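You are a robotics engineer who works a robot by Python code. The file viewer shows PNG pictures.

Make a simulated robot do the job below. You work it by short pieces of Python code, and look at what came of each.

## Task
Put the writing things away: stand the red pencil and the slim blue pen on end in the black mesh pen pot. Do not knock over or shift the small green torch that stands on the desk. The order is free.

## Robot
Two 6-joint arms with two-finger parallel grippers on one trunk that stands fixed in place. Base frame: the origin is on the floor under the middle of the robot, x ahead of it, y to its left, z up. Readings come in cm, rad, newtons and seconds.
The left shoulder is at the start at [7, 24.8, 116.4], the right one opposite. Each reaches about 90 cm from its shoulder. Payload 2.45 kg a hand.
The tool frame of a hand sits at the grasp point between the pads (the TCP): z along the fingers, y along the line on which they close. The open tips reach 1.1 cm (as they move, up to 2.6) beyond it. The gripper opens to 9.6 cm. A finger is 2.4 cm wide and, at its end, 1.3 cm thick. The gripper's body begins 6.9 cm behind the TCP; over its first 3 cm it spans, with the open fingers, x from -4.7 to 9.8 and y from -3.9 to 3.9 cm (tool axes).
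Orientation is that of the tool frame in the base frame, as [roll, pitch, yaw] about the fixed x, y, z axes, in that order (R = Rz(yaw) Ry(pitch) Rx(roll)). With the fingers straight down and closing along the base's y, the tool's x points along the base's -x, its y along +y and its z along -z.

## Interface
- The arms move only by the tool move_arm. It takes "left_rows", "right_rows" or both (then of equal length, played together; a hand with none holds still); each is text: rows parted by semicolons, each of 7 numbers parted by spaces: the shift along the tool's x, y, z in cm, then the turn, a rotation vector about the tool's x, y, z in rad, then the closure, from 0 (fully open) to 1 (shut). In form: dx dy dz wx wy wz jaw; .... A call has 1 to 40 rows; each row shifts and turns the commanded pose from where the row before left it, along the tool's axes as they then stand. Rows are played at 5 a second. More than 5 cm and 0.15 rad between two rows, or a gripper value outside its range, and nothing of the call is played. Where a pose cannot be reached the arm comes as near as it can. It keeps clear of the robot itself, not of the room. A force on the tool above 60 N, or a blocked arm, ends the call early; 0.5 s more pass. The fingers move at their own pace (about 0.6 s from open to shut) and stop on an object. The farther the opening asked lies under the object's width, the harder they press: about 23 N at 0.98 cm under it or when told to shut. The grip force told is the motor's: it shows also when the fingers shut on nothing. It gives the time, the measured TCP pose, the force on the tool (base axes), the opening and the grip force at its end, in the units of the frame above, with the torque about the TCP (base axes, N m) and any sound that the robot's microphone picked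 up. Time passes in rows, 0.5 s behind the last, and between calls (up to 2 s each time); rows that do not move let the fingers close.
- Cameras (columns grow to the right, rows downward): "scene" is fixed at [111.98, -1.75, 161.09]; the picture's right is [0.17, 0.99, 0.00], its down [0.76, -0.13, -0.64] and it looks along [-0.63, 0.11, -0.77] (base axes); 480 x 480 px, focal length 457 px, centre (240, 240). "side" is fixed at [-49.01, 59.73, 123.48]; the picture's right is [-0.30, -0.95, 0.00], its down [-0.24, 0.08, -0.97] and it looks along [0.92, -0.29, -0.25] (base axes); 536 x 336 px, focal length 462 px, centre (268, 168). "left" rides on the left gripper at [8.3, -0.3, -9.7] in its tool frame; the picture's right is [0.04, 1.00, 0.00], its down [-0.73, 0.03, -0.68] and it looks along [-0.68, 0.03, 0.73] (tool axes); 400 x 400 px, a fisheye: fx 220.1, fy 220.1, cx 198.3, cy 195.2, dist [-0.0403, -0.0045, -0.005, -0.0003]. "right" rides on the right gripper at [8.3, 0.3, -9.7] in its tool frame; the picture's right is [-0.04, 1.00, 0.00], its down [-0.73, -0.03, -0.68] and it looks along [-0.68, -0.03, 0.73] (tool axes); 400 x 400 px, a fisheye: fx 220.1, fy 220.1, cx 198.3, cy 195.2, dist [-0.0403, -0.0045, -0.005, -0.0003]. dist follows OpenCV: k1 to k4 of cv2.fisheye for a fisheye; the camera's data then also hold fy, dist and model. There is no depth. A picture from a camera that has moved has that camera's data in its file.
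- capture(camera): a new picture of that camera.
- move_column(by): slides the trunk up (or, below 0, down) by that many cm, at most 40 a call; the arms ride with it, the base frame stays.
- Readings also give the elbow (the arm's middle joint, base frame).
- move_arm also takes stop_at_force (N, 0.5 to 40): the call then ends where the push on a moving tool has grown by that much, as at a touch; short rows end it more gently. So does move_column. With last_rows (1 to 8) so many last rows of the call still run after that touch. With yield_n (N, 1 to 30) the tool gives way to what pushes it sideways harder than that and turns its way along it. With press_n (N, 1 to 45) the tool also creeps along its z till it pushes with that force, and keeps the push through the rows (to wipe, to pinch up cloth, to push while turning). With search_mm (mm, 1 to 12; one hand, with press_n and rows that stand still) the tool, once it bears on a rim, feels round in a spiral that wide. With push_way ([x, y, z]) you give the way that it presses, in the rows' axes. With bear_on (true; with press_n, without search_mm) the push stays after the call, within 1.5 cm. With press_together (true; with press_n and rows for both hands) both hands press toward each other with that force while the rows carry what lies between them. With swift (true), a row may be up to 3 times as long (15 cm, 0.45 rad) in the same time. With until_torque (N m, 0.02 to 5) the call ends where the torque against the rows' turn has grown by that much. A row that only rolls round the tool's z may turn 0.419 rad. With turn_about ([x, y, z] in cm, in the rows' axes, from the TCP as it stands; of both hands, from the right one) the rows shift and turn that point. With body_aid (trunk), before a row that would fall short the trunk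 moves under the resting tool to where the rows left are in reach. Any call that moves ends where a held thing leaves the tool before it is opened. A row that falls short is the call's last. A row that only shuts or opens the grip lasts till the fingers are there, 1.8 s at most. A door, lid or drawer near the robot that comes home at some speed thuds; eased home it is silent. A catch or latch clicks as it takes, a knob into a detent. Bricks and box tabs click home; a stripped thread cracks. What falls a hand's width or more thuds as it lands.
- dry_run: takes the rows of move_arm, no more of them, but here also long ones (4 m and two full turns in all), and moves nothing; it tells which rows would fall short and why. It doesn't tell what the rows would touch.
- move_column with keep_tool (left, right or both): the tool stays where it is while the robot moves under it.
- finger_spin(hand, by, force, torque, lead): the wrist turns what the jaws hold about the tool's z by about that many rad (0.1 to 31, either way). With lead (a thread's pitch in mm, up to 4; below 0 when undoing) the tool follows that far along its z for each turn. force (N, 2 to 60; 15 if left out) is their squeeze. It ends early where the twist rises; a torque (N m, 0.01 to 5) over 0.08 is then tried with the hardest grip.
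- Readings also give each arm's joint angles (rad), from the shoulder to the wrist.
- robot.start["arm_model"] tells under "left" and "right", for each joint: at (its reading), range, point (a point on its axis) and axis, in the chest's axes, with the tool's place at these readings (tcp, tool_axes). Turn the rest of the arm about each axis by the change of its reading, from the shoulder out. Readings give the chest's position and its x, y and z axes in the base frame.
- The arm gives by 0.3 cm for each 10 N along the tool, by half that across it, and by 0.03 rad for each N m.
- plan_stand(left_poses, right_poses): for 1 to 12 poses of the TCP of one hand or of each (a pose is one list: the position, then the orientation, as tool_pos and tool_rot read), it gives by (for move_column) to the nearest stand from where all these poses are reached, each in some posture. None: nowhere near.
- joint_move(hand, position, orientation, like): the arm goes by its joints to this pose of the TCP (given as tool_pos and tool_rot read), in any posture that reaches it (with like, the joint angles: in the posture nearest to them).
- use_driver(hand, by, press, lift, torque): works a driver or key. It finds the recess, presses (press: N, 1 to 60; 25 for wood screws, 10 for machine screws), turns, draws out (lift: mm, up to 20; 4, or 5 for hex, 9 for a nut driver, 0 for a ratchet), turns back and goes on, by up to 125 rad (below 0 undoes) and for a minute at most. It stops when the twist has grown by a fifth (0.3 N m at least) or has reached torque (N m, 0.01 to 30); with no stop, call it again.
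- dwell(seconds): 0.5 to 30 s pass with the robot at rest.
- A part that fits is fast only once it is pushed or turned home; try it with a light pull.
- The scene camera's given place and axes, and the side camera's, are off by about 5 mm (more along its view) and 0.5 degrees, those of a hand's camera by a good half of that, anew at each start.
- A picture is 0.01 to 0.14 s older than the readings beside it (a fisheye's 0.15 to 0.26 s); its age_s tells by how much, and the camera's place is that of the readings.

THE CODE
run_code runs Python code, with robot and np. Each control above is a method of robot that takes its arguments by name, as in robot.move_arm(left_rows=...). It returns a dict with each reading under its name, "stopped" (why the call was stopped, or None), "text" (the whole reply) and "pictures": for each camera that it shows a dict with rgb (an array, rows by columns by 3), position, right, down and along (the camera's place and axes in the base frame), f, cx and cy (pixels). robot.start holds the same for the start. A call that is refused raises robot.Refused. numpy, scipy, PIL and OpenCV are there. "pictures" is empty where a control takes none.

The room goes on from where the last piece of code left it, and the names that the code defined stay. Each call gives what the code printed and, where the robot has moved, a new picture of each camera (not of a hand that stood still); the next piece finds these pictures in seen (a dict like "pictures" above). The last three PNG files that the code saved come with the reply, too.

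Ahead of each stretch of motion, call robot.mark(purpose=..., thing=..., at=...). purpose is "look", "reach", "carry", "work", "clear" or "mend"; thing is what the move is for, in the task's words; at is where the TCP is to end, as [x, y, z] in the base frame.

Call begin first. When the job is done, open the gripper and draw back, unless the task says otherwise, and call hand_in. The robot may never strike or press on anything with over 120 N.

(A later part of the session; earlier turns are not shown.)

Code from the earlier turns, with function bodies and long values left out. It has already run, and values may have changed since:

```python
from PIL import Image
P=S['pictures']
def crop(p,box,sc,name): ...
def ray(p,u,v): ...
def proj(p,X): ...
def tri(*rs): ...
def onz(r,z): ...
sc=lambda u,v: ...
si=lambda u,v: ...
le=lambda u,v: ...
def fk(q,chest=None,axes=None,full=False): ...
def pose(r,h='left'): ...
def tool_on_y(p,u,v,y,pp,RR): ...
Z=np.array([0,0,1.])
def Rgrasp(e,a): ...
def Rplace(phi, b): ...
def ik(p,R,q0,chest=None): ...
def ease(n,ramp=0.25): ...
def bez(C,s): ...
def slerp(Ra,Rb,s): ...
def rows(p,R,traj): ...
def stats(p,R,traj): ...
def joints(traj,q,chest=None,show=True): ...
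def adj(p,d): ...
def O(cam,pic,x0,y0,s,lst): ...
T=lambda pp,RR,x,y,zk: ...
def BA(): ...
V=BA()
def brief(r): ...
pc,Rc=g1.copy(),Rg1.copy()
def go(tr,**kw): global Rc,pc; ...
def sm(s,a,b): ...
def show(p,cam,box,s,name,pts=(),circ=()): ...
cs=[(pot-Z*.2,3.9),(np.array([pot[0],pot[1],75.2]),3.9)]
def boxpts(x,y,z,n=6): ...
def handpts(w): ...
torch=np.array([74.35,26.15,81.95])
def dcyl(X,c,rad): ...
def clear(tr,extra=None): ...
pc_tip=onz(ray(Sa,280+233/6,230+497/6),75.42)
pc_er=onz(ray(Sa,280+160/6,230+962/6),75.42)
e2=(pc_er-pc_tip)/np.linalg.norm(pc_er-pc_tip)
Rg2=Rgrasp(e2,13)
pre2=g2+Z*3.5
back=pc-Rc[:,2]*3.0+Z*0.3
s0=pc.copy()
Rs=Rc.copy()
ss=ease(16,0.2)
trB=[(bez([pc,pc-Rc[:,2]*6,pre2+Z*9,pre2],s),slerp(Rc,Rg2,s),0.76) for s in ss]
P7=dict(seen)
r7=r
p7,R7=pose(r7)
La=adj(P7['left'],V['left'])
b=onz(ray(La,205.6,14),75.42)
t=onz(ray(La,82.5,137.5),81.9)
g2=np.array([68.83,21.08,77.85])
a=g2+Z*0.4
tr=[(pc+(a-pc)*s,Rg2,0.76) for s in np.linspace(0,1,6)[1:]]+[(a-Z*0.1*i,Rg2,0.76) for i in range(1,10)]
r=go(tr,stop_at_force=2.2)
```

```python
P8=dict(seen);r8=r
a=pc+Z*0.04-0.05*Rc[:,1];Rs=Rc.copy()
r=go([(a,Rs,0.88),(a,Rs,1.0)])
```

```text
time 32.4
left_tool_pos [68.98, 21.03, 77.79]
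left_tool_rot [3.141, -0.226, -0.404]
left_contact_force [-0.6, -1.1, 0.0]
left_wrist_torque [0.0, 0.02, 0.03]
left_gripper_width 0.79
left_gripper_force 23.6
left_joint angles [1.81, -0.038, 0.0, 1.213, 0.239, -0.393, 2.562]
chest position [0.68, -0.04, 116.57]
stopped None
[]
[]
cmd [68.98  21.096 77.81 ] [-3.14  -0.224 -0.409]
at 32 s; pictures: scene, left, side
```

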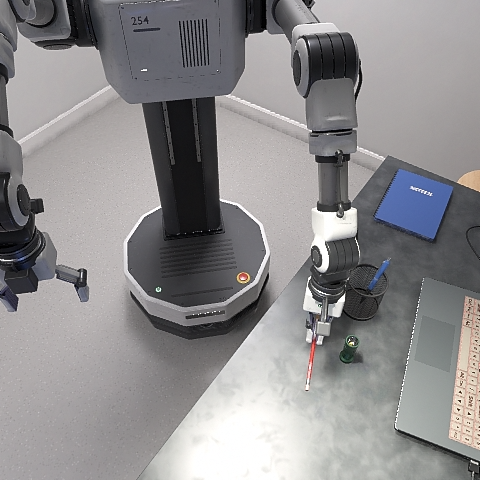

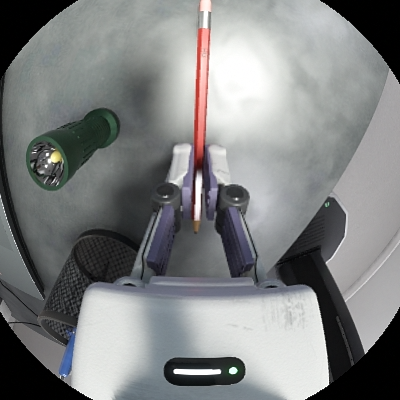

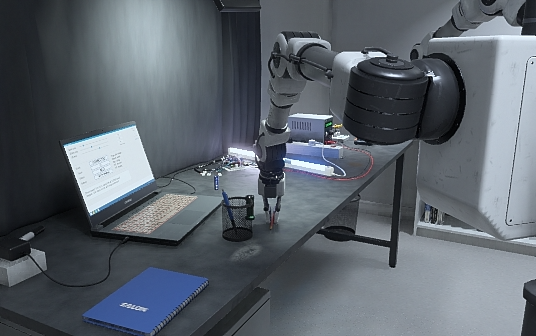

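```python
P9=dict(seen);r9=r;p9,R9=pose(r9)
Sa=adj(P9['scene'],V['scene']);Da=adj(P9['side'],V['side']);La=adj(P9['left'],V['left'])
print('pen top',tri(ray(Sa,390,258),ray(Da,222.6,189.3)),'foot',tri(ray(Sa,360.5,305.5),ray(Da,236.5,233)))
ptT=R9.T@(onz(ray(La,196.6,234.5),75.35)-p9);erT=ptT+17.5*(R9.T@e2);erT[1]=0;print(ptT,erT,p9+R9@erT)
torch=np.array([74.2,26.05,81.95])
phi=70
h=np.array([np.cos(np.radians(phi)),np.sin(np.radians(phi)),0]);rt=np.array([h[1],-h[0],0])
foot=np.array([62.9,32.8,0])-0.9*h+1.1*rt;print(foot)
Rp2=Rplace(phi,13+10)
over2=foot+Z*87.3-Rp2@erT;print(over2)
n=20
ss=ease(n,0.2);sr=np.r_[0,0,0,0,ease(n-4,0.25)]
tr=[(bez([pc,pc+Z*16,over2+[2.5,-7,3.5],over2],s),slerp(Rc,Rp2,t),1.0) for s,t in zip(ss,sr)]
held=np.linspace(ptT,erT,20)
print(stats(pc,Rc,tr));joints(tr,r['left_joint angles'],r['chest position']);clear(tr,held)
print(robot.dry_run(left_rows=rows(pc,Rc,tr+[(over2-Z*12,Rp2,1)]))['text'])
print(ik(over2-Z*12,Rp2,[2,-.2,0,1.5,-1.4,-1,2.6],r['chest position']))
show(P9['scene'],'scene',(320,235,420,335),8,'a.png',[foot+Z*75.4],cs)
```

```text
pen top (array([61.269, 36.927, 88.71 ]), [0.01, 0.01]) foot (array([63.469, 32.881, 75.429]), [0.07, 0.07])
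[-6.178  0.035  1.083] [10.877  0.     5.005] [79.757 16.419 75.35 ]
[63.626 31.578  0.   ]
[63.504 31.243 99.268]
(20, np.float64(2.45), np.float64(0.149))
[68.979 21.097 78.354] [ 1.806 -0.033  0.     1.2    0.225 -0.405  2.568] 0.0
[68.963 21.114 79.873] [ 1.842 -0.034  0.     1.227  0.223 -0.414  2.57 ] 0.0
[68.906 21.177 82.06 ] [ 1.893 -0.033  0.     1.263  0.22  -0.429  2.574] 0.0
[68.791 21.31  84.502] [ 1.949 -0.031  0.     1.3    0.215 -0.448  2.579] 0.0
[68.625 21.511 86.833] [ 1.999 -0.034  0.     1.322  0.169 -0.484  2.603] 0.0
[68.411 21.779 88.997] [ 2.038 -0.049  0.     1.32   0.07  -0.551  2.644] 0.0
[68.156 22.116 90.987] [ 2.067 -0.074  0.     1.301 -0.045 -0.638  2.671] 0.0
[67.863 22.522 92.797] [ 2.088 -0.103  0.     1.278 -0.155 -0.731  2.673] 0.0
[67.536 22.998 94.421] [ 2.104 -0.132  0.     1.261 -0.253 -0.814  2.653] 0.0
[67.179 23.544 95.852] [ 2.117 -0.161  0.     1.253 -0.345 -0.882  2.623] 0.0
[66.797 24.162 97.083] [ 2.128 -0.187  0.     1.257 -0.437 -0.934  2.589] 0.0
[66.393 24.853 98.108] [ 2.139 -0.213  0.     1.274 -0.532 -0.971  2.555] 0.0
[65.972 25.617 98.921] [ 2.148 -0.236  0.     1.304 -0.631 -0.994  2.526] 0.0
[65.538 26.455 99.515] [ 2.156 -0.257  0.     1.346 -0.738 -1.004  2.506] 0.0
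[65.095 27.368 99.884] [ 2.161 -0.275  0.     1.399 -0.855 -1.007  2.498] 0.0
[ 64.647  28.357 100.021] [ 2.162 -0.289  0.     1.459 -0.985 -1.006  2.506] 0.0
[64.206 29.401 99.923] [ 2.157 -0.297  0.     1.523 -1.125 -1.008  2.528] 0.0
[63.835 30.345 99.657] [ 2.147 -0.299  0.     1.579 -1.254 -1.018  2.559] 0.0
[63.589 31.005 99.383] [ 2.137 -0.296  0.     1.616 -1.345 -1.031  2.583] 0.0
[63.504 31.243 99.268] [ 2.133 -0.294  0.     1.629 -1.377 -1.037  2.592] 0.0
[68.979 21.097 78.354] pot (3.0, 'box') torch (2.7, 'knuck') desk (0.5, 'fing')
[68.963 21.114 79.873] pot (3.3, 'box') torch (2.7, 'knuck') desk (2.0, 'fing')
[68.906 21.177 82.06 ] pot (4.7, 'box') torch (3.2, 'knuck') desk (4.2, 'fing')
[68.791 21.31  84.502] pot (5.0, 'held') torch (3.3, 'fing') desk (6.6, 'fing')
[68.625 21.511 86.833] pot (4.6, 'held') torch (4.2, 'fing') desk (9.0, 'fing')
[68.411 21.779 88.997] pot (4.6, 'held') torch (5.7, 'fing') desk (10.7, 'held')
[68.156 22.116 90.987] pot (5.7, 'held') torch (7.5, 'fing') desk (11.9, 'held')
[67.863 22.522 92.797] pot (7.5, 'held') torch (8.7, 'held') desk (12.6, 'held')
[67.536 22.998 94.421] pot (9.0, 'fing') torch (9.4, 'held') desk (13.2, 'held')
[67.179 23.544 95.852] pot (9.8, 'fing') torch (9.7, 'held') desk (13.6, 'held')
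[66.797 24.162 97.083] pot (10.7, 'fing') torch (9.5, 'held') desk (13.9, 'held')
[66.393 24.853 98.108] pot (11.0, 'held') torch (9.2, 'held') desk (14.0, 'held')
[65.972 25.617 98.921] pot (10.4, 'held') torch (8.8, 'held') desk (14.0, 'held')
[65.538 26.455 99.515] pot (9.2, 'held') torch (8.6, 'held') desk (13.9, 'held')
[65.095 27.368 99.884] pot (7.4, 'held') torch (8.6, 'held') desk (13.7, 'held')
[ 64.647  28.357 100.021] pot (5.4, 'held') torch (9.0, 'held') desk (13.4, 'held')
[64.206 29.401 99.923] pot (3.8, 'held') torch (9.7, 'held') desk (13.1, 'held')
[63.835 30.345 99.657] pot (3.2, 'held') torch (10.6, 'held') desk (12.7, 'held')
[63.589 31.005 99.383] pot (2.9, 'held') torch (11.3, 'held') desk (12.4, 'held')
[63.504 31.243 99.268] pot (2.8, 'held') torch (11.6, 'held') desk (12.3, 'held')
every row is in reach
(array([ 1.841, -0.26 ,  0.   ,  1.471, -1.485, -1.098,  2.743]), 0.0)
at 32 s; pictures: scene, side, a.png
```

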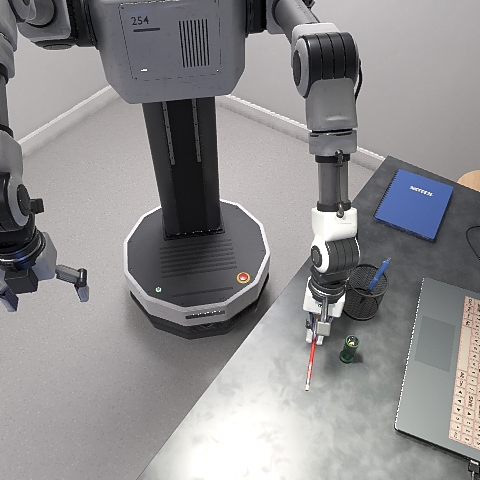

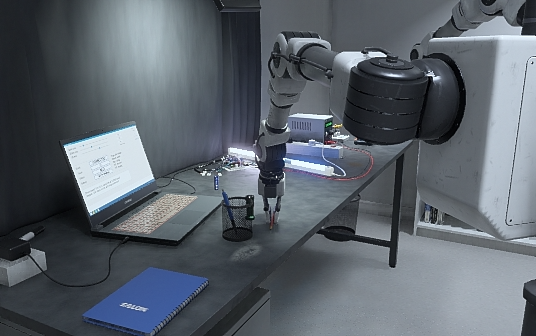

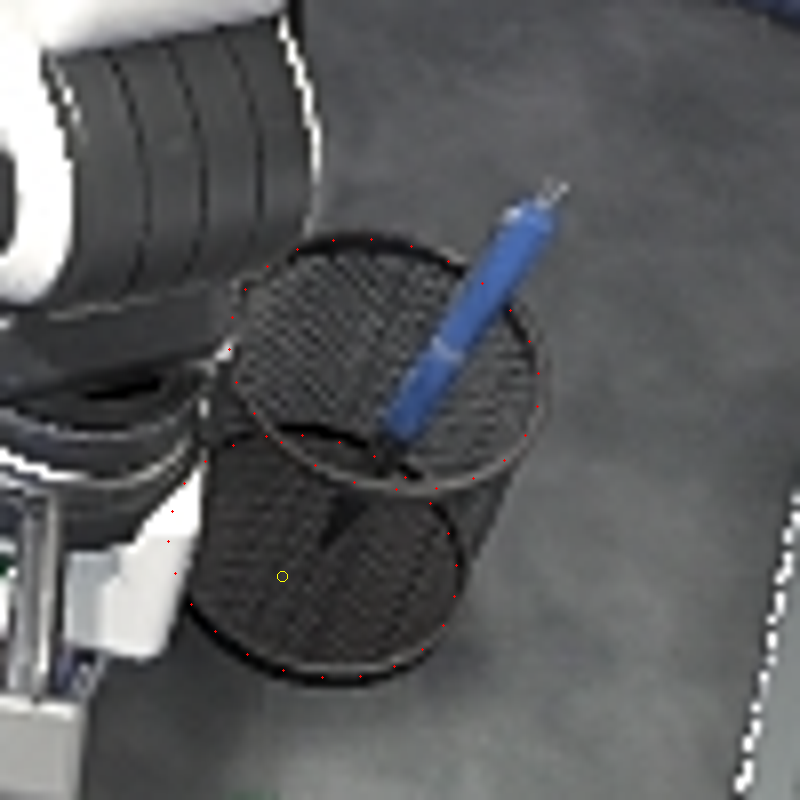

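```python
foot=np.array([63.9,31.7,0]);over2=foot+Z*87.3-Rp2@erT
n=21
ss=ease(n,0.2);sr=np.r_[0,0,0,0,ease(n-4,0.25)]
tr=[(bez([pc,pc+Z*16,over2+[2.5,-7,3.5],over2],s),slerp(Rc,Rp2,t),1.0) for s,t in zip(ss,sr)]
print(stats(pc,Rc,tr))
robot.mark(purpose='carry',thing='red pencil',at=(over2-Z*11.8).round(1).tolist())
r=go(tr)
```

```text
(21, np.float64(2.32), np.float64(0.14))
time 37.3
left_tool_pos [63.49, 31.37, 99.33]
left_tool_rot [-3.139, 1.165, -1.913]
left_contact_force [-0.5, 0.4, 0.3]
left_wrist_torque [-0.01, 0.0, 0.01]
left_gripper_width 0.79
left_gripper_force 23.1
left_joint angles [2.145, -0.297, 0.0, 1.635, -1.365, -1.035, 2.588]
chest position [0.65, -0.08, 116.57]
stopped None
[]
[]
cmd [63.778 31.365 99.268] [-3.142  1.169 -1.92 ]
at 37 s; pictures: scene, left, side
```

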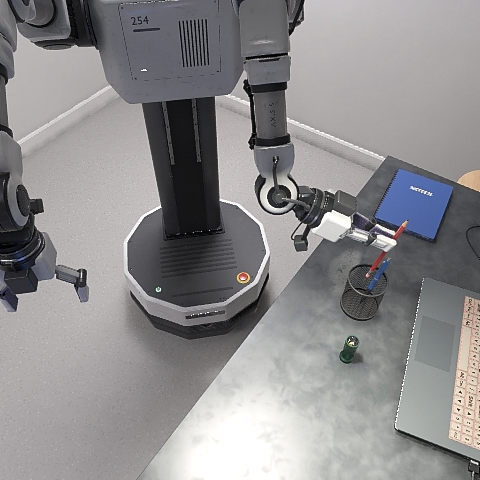

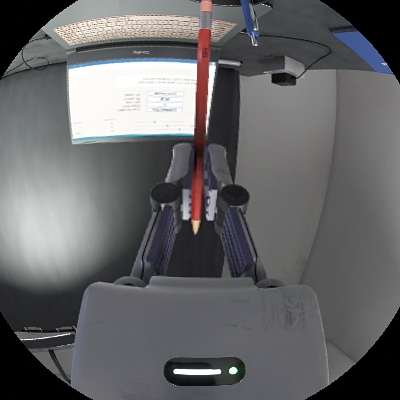

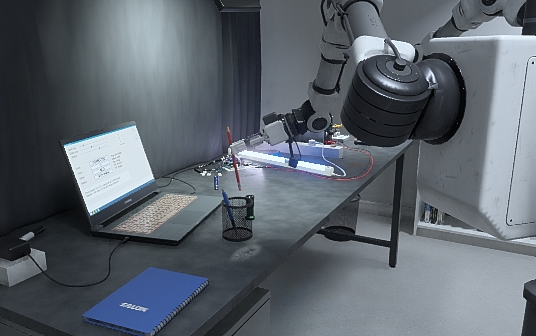

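```python
P10=dict(seen);p10,R10=pose(r)
pts=[p10+R10@ptT,p10+R10@erT];print(pts)
show(P10['scene'],'scene',(320,205,420,325),8,'a.png',pts,cs)
show(P10['side'],'side',(200,120,300,250),8,'b.png',pts,cs)
```

```text
[array([ 64.612,  34.616, 104.578]), array([63.604, 31.652, 87.36 ])]
at 37 s; pictures: a.png, b.png
```

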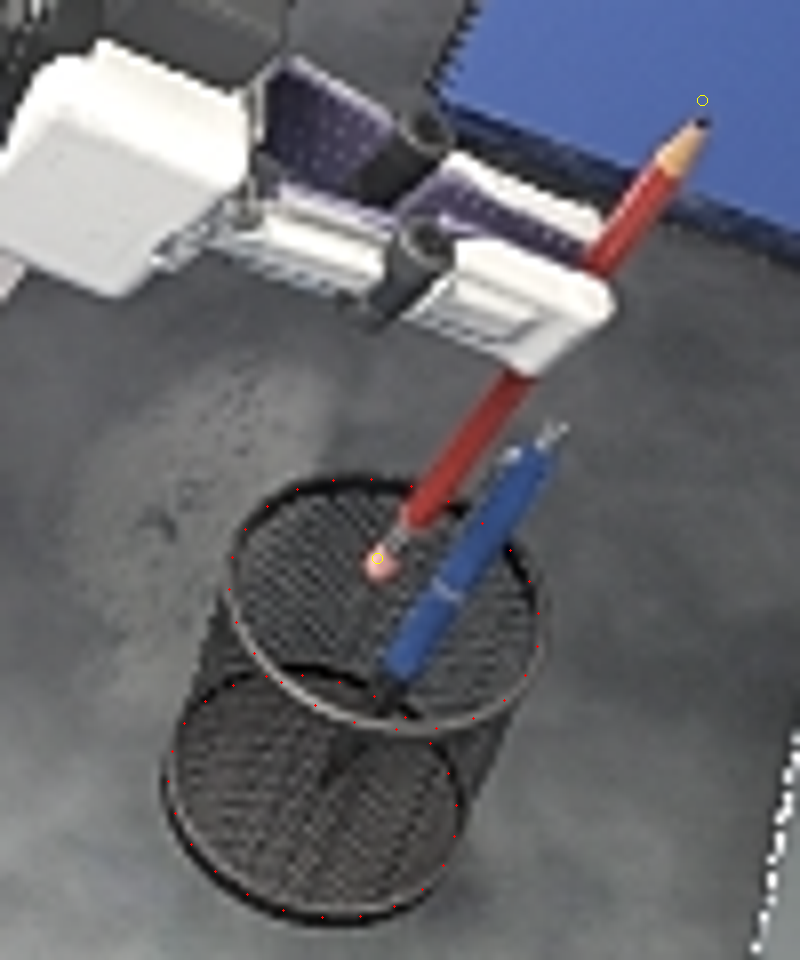

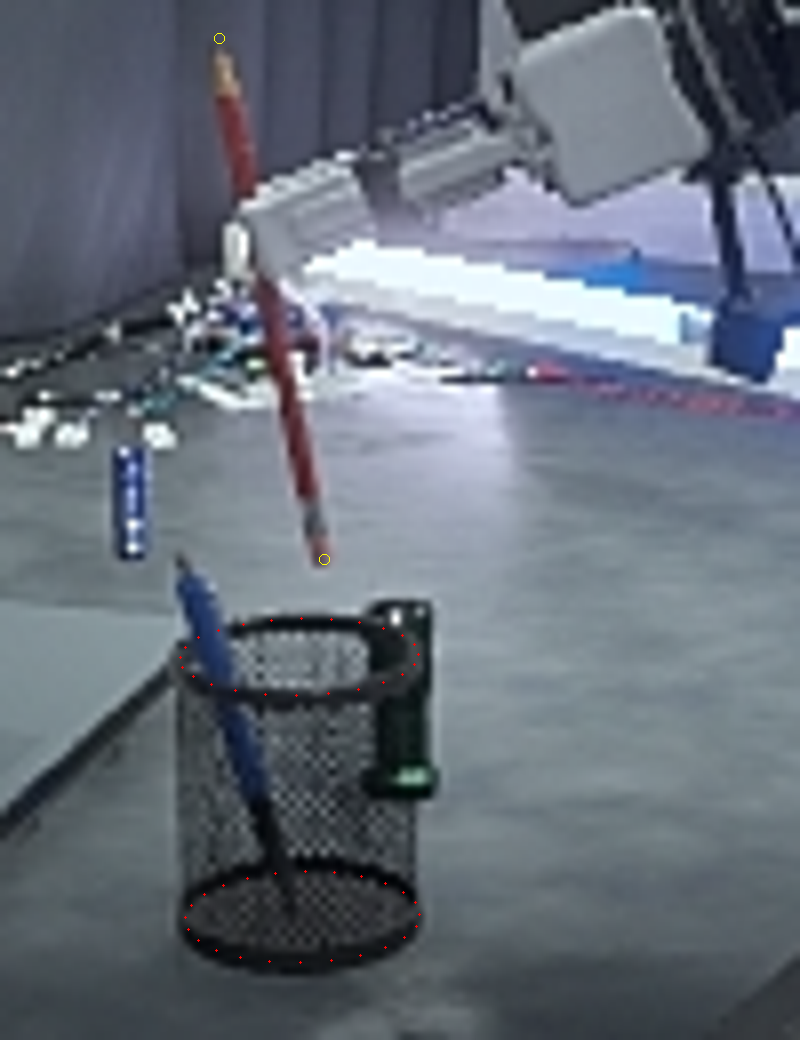

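```python
s0=pc.copy()
tr=[(s0-Z*d+np.array([0.2,-0.05,0])*min(1,d/6),Rp2,1.0) for d in list(np.arange(1,11.01,1))+list(11+0.18*np.arange(1,10))]
r=go(tr,stop_at_force=2.0)
p11,R11=pose(r);print('end',p11+R11@erT)
```

```text
time 43.6
left_tool_pos [63.91, 31.18, 87.43]
left_tool_rot [-3.141, 1.165, -1.913]
left_contact_force [0.7, -0.2, -0.2]
left_wrist_torque [-0.01, -0.02, 0.0]
left_gripper_width 0.79
left_gripper_force 22.5
left_joint angles [1.854, -0.265, 0.0, 1.47, -1.468, -1.096, 2.733]
chest position [0.67, -0.08, 116.57]
stopped stopped in row 18 (left hand): the force on the tool changed by as much as was asked; the commanded pose now lies on the row's line, as far along as the tool got
["stopped in row 18 (left hand): the force on the tool changed by as much as was asked; the commanded pose now lies on the row's line, as far along as the tool got"]
[]
cmd [63.91 31.18 87.43] [-3.141  1.165 -1.913]
end [64.015 31.466 75.46 ]
at 44 s; pictures: scene, left, side
```

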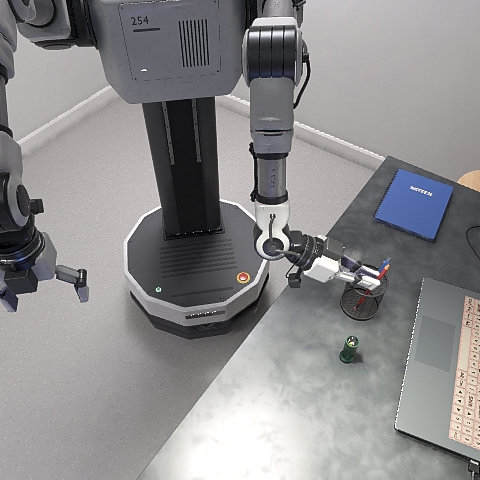

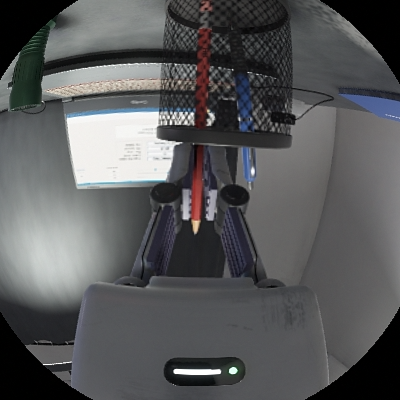

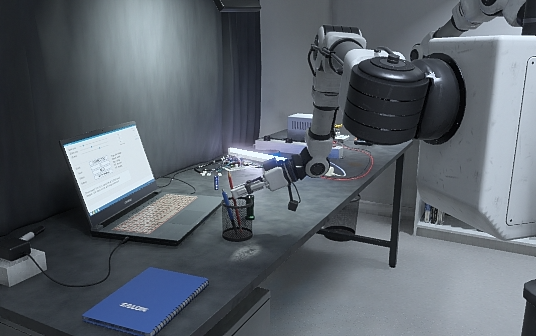

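```python
s0=pc.copy();Rs=Rc.copy()
end=s0-h*8.5+Z*13;Re=Rplace(70,48)
ss=ease(11,0.3)
tr=[(s0,Rs,0.87),(s0,Rs,0.79),(s0,Rs,0.79)]+[(bez([s0,s0-Rs[:,2]*8,end],s),slerp(Rs,Re,s),0.79*(1-float(np.clip((s-0.4)/0.5,0,1)))) for s in ss]
print(stats(pc,Rc,tr));clear(tr)
d=robot.dry_run(left_rows=rows(pc,Rc,tr))['text'];print(d)
if d.startswith('every row'):
    robot.mark(purpose='clear',thing='red pencil',at=end.round(1).tolist())
    r=go(tr)
```

```text
(14, np.float64(1.97), np.float64(0.05))
[63.91 31.18 87.43] pot (0.8, 'fing') torch (8.4, 'knuck') desk (5.0, 'cam')
[63.91 31.18 87.43] pot (0.8, 'fing') torch (8.0, 'knuck') desk (5.0, 'cam')
[63.91 31.18 87.43] pot (0.8, 'fing') torch (8.0, 'knuck') desk (5.0, 'cam')
[63.777 30.806 87.607] pot (0.9, 'fing') torch (8.2, 'knuck') desk (5.3, 'cam')
[63.422 29.815 88.152] pot (1.4, 'fing') torch (8.6, 'fing') desk (6.2, 'cam')
[62.96  28.524 89.056] pot (2.2, 'fing') torch (8.8, 'fing') desk (7.7, 'cam')
[62.514 27.286 90.203] pot (3.3, 'fing') torch (9.5, 'fing') desk (9.4, 'cam')
[62.123 26.204 91.529] pot (4.6, 'fing') torch (10.3, 'fing') desk (11.3, 'cam')
[61.786 25.279 93.034] pot (6.3, 'fing') torch (11.1, 'fing') desk (13.4, 'cam')
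[61.504 24.512 94.718] pot (8.1, 'fing') torch (12.2, 'fing') desk (15.7, 'cam')
[61.277 23.901 96.581] pot (10.1, 'fing') torch (13.6, 'fing') desk (18.2, 'cam')
[61.114 23.474 98.472] pot (12.0, 'fing') torch (15.2, 'fing') desk (20.7, 'cam')
[61.028 23.255 99.898] pot (13.4, 'fing') torch (16.6, 'fing') desk (22.1, 'fing')
[ 61.003  23.193 100.43 ] pot (13.9, 'fing') torch (17.1, 'fing') desk (22.6, 'fing')
left hand would fall short: row 9, 10, 11, 12, 13, 14 (row 9: the arm would meet the robot's body; short by 1.7 cm and 0.052 rad; the last pose is in reach with the trunk moved by 15.0 cm; with body_aid the robot looks for a place from which the rows are in reach)
at 44 s; pictures: scene, side
```

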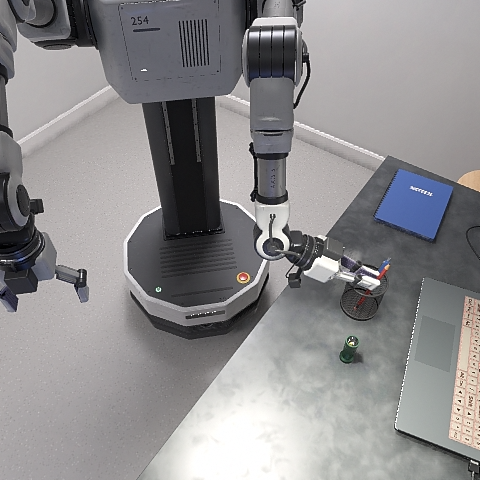

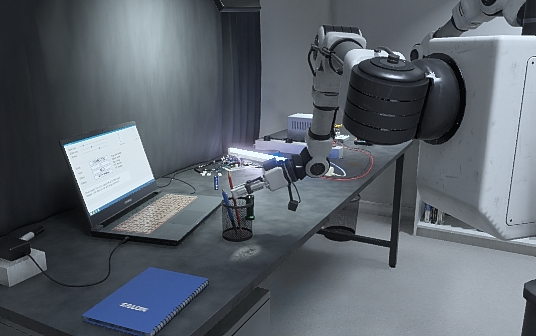

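```python
end=s0+np.array([-4.5,-4.0,15]);Re=Rplace(65,55)
ss=ease(11,0.3)
tr=[(s0,Rs,0.87),(s0,Rs,0.79),(s0,Rs,0.79)]+[(bez([s0,s0-h*4.5+Z*3,end],s),slerp(Rs,Re,s),0.79*(1-float(np.clip((s-0.5)/0.45,0,1)))) for s in ss]
print(stats(pc,Rc,tr));clear(tr);joints(tr,r['left_joint angles'],r['chest position'])
d=robot.dry_run(left_rows=rows(pc,Rc,tr))['text'];print(d)
if d.startswith('every row'):
    robot.mark(purpose='clear',thing='red pencil',at=end.round(1).tolist())
    r=go(tr)
```

```text
(14, np.float64(2.35), np.float64(0.065))
[63.91 31.18 87.43] pot (0.8, 'fing') torch (8.4, 'knuck') desk (5.0, 'cam')
[63.91 31.18 87.43] pot (0.8, 'fing') torch (8.0, 'knuck') desk (5.0, 'cam')
[63.91 31.18 87.43] pot (0.8, 'fing') torch (8.0, 'knuck') desk (5.0, 'cam')
[63.825 30.952 87.6  ] pot (0.9, 'fing') torch (8.2, 'knuck') desk (5.4, 'cam')
[63.578 30.355 88.144] pot (1.4, 'fing') torch (8.7, 'fing') desk (6.4, 'cam')
[63.199 29.597 89.093] pot (2.2, 'fing') torch (9.0, 'fing') desk (8.0, 'cam')
[62.754 28.895 90.347] pot (3.3, 'fing') torch (9.7, 'fing') desk (10.0, 'cam')
[62.271 28.312 91.842] pot (4.8, 'fing') torch (10.8, 'fing') desk (12.3, 'cam')
[61.75  27.849 93.578] pot (6.4, 'fing') torch (12.0, 'fing') desk (14.8, 'cam')
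[61.191 27.505 95.556] pot (8.3, 'fing') torch (13.2, 'fing') desk (17.6, 'cam')
[60.594 27.281 97.775] pot (10.5, 'fing') torch (14.9, 'fing') desk (20.0, 'fing')
[ 60.005  27.18  100.051] pot (12.8, 'fing') torch (16.9, 'fing') desk (22.2, 'fing')
[ 59.571  27.171 101.782] pot (14.5, 'fing') torch (18.5, 'fing') desk (23.9, 'fing')
[ 59.41  27.18 102.43] pot (15.2, 'fing') torch (19.2, 'fing') desk (24.6, 'fing')
[63.91 31.18 87.43] [ 1.84  -0.257  0.     1.451 -1.471 -1.098  2.721] 0.0
[63.91 31.18 87.43] [ 1.84  -0.257  0.     1.451 -1.471 -1.098  2.721] 0.0
[63.91 31.18 87.43] [ 1.84  -0.257  0.     1.451 -1.471 -1.098  2.721] 0.0
[63.825 30.952 87.6  ] [ 1.853 -0.261  0.     1.462 -1.461 -1.081  2.716] 0.0
[63.578 30.355 88.144] [ 1.889 -0.272  0.     1.494 -1.432 -1.032  2.699] 0.0
[63.199 29.597 89.093] [ 1.944 -0.286  0.     1.538 -1.388 -0.963  2.667] 0.0
[62.754 28.895 90.347] [ 2.007 -0.296  0.     1.586 -1.336 -0.887  2.623] 0.0
[62.271 28.312 91.842] [ 2.075 -0.303  0.     1.633 -1.276 -0.813  2.563] 0.0
[61.75  27.849 93.578] [ 2.146 -0.304  0.     1.677 -1.204 -0.744  2.484] 0.0
[61.191 27.505 95.556] [ 2.22  -0.299  0.     1.717 -1.116 -0.682  2.38 ] 0.0
[60.594 27.281 97.775] [ 2.296 -0.286  0.     1.752 -1.008 -0.634  2.25 ] 0.0
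[ 60.005  27.18  100.051] [ 2.367 -0.268  0.     1.778 -0.891 -0.606  2.104] 0.0
[ 59.571  27.171 101.782] [ 2.418 -0.251  0.     1.791 -0.801 -0.598  1.991] 0.0
[ 59.41  27.18 102.43] [ 2.436 -0.244  0.     1.795 -0.769 -0.598  1.949] 0.0
every row is in reach
time 47.8
left_tool_pos [59.36, 27.23, 102.26]
left_tool_rot [-3.141, 0.615, -2.007]
left_contact_force [0.1, 0.2, 0.6]
left_wrist_torque [-0.01, -0.01, 0.01]
left_gripper_width 9.55
left_gripper_force 0.1
left_joint angles [2.45, -0.255, 0.0, 1.812, -0.768, -0.59, 1.957]
chest position [0.48, -0.13, 116.44]
stopped None
[]
[]
cmd [ 59.41  27.18 102.43] [ 3.142  0.611 -2.007]
at 48 s; pictures: scene, left, side
```

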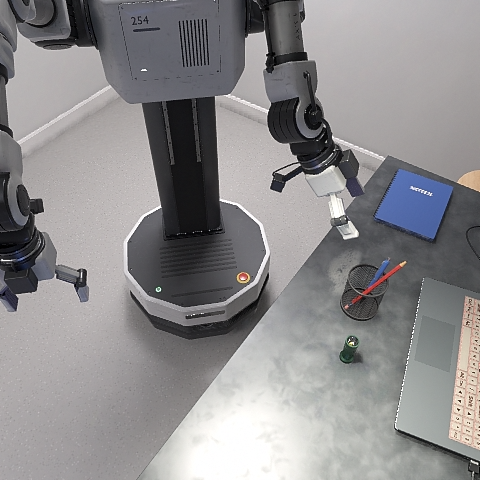

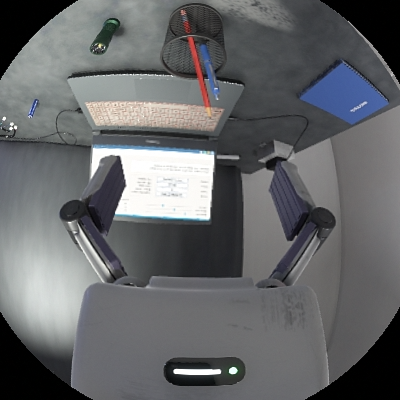

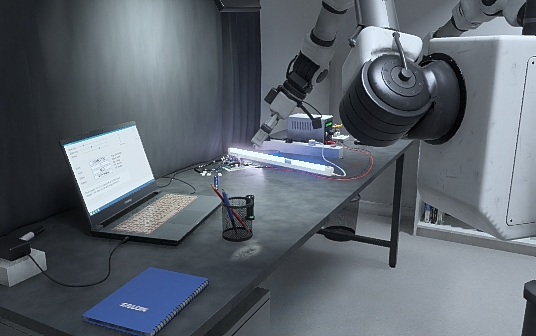

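```python
P12=dict(seen)
F={c:robot.capture(camera=c)['pictures'][c] for c in ('scene','side','left')}
a=np.hstack([P['scene']['rgb'][240:380,325:425],F['scene']['rgb'][240:380,325:425]])
Image.fromarray(a).resize((1200,840),Image.BICUBIC).save('a.png')
crop(F['side'],(195,170,275,250),10,'b.png')
crop(F['left'],(140,0,250,130),7,'c.png')
```

```text
at 48 s; pictures: a.png, b.png, c.png
```

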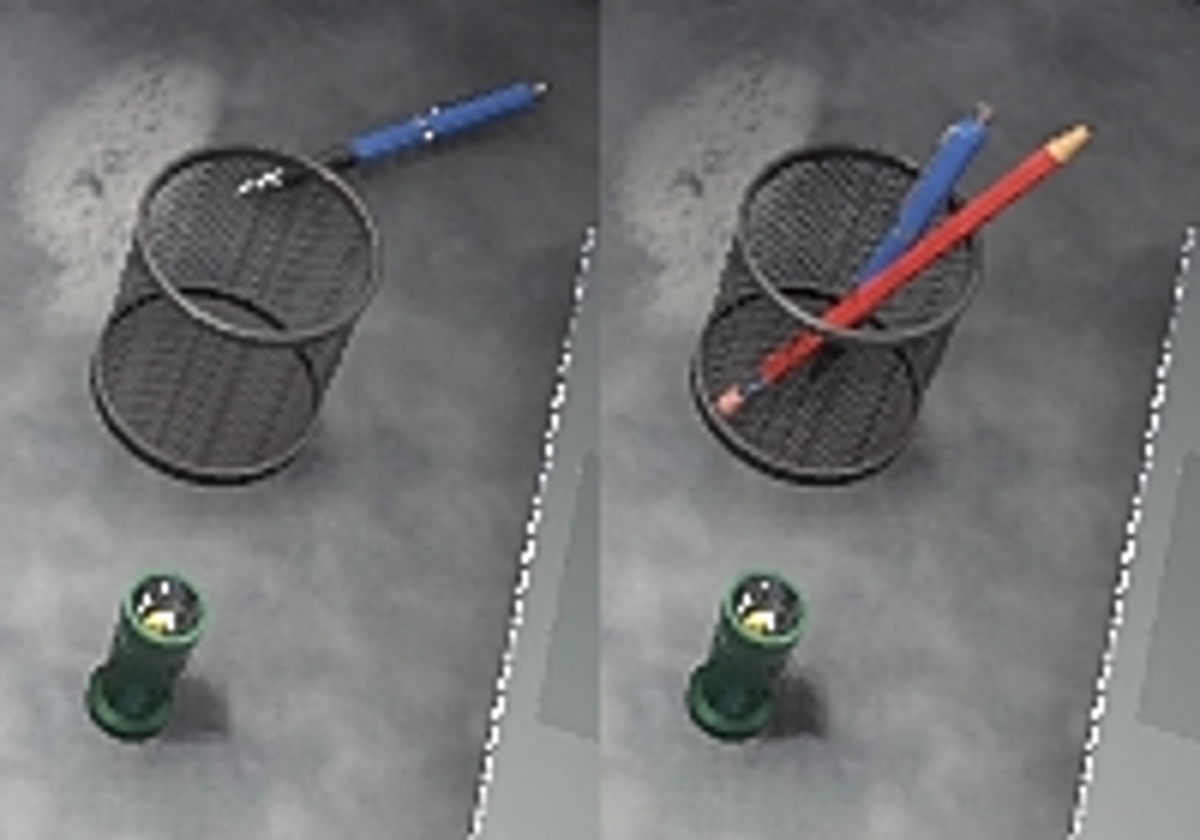

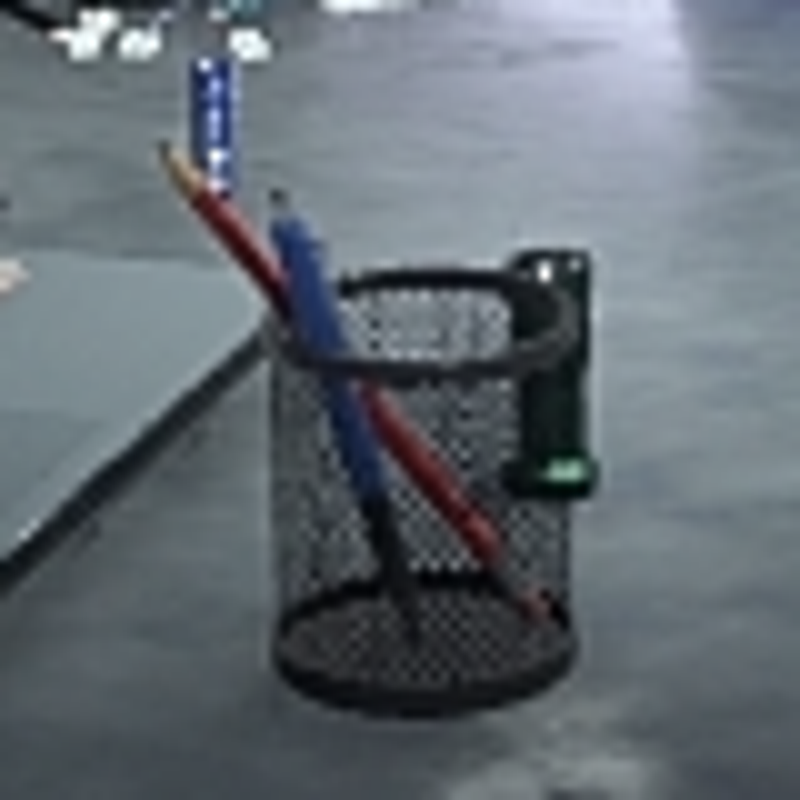

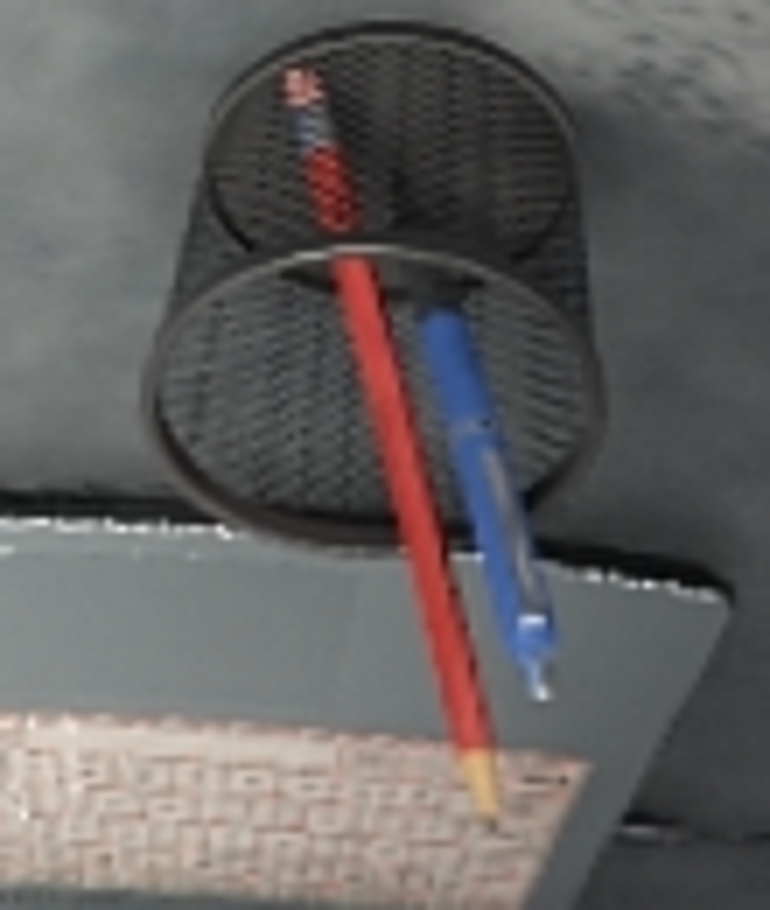

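```python
Sa=adj(F['scene'],V['scene']);Da=adj(F['side'],V['side']);La=adj(F['left'],V['left'])
f3=lambda a,b,c: tri(ray(Sa,325+(a[0]-600)/6,240+a[1]/6),ray(Da,195+b[0]/10,170+b[1]/10),ray(La,140+c[0]/7,c[1]/7))
t,b=f3((1092,127),(163,148),(493,826)),f3((724,406),(546,613),(299,72));print(t,b)
d=t[0]-b[0];print(np.linalg.norm(d),np.degrees(np.arccos(d[2]/np.linalg.norm(d))))
r=robot.dwell(seconds=1.0)
G={c:robot.capture(camera=c)['pictures'][c] for c in ('scene','side','left')}
a=np.hstack([P12['left']['rgb'][0:130,150:240],G['left']['rgb'][0:130,150:240]])
Image.fromarray(a).resize((1080,780),Image.BICUBIC).save('a.png')
```

```text
(array([63.247, 39.461, 89.682]), [0.04, 0.13, 0.16]) (array([63.537, 29.433, 75.579]), [0.04, 0.16, 0.2])
17.30697793213935 35.425821956075566
at 49 s; pictures: scene, side, a.png
```

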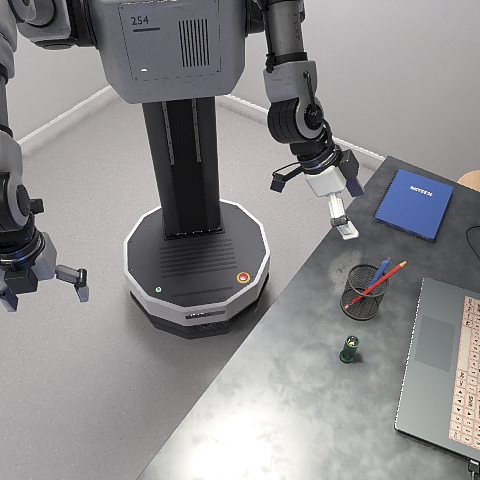

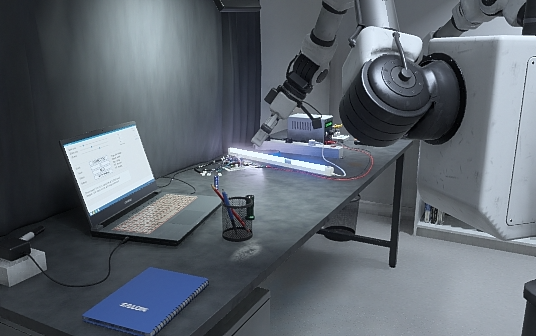

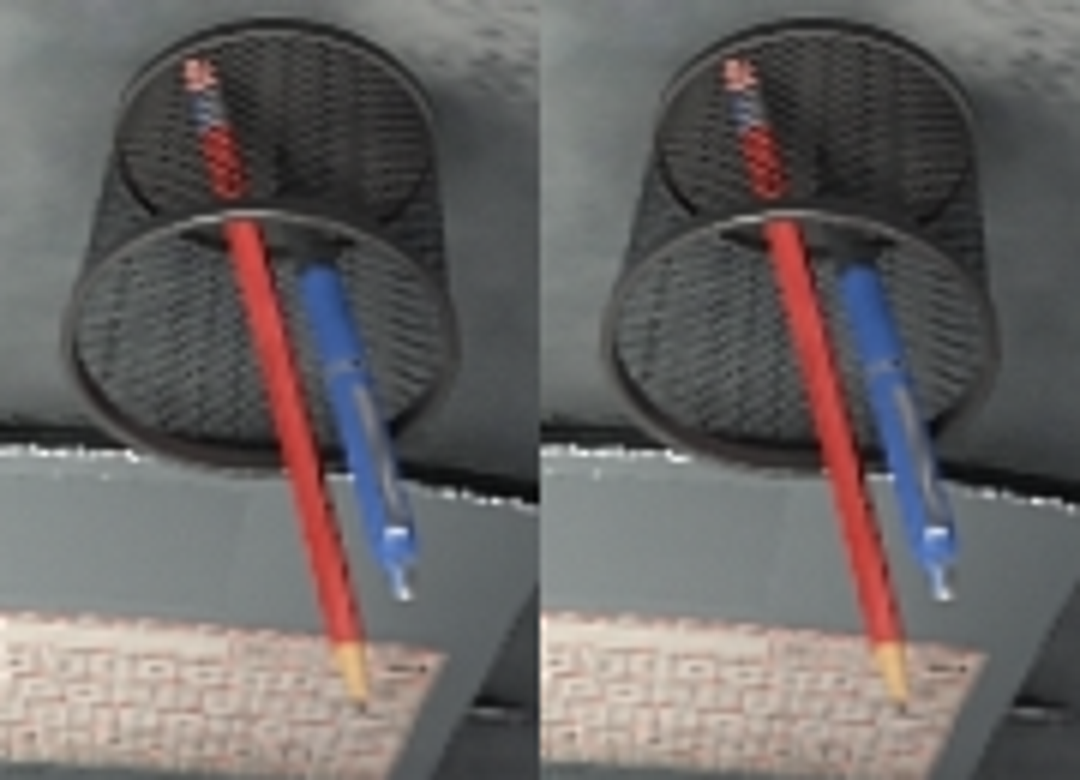

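Request:
hand_in()

```text
Handed in.
```

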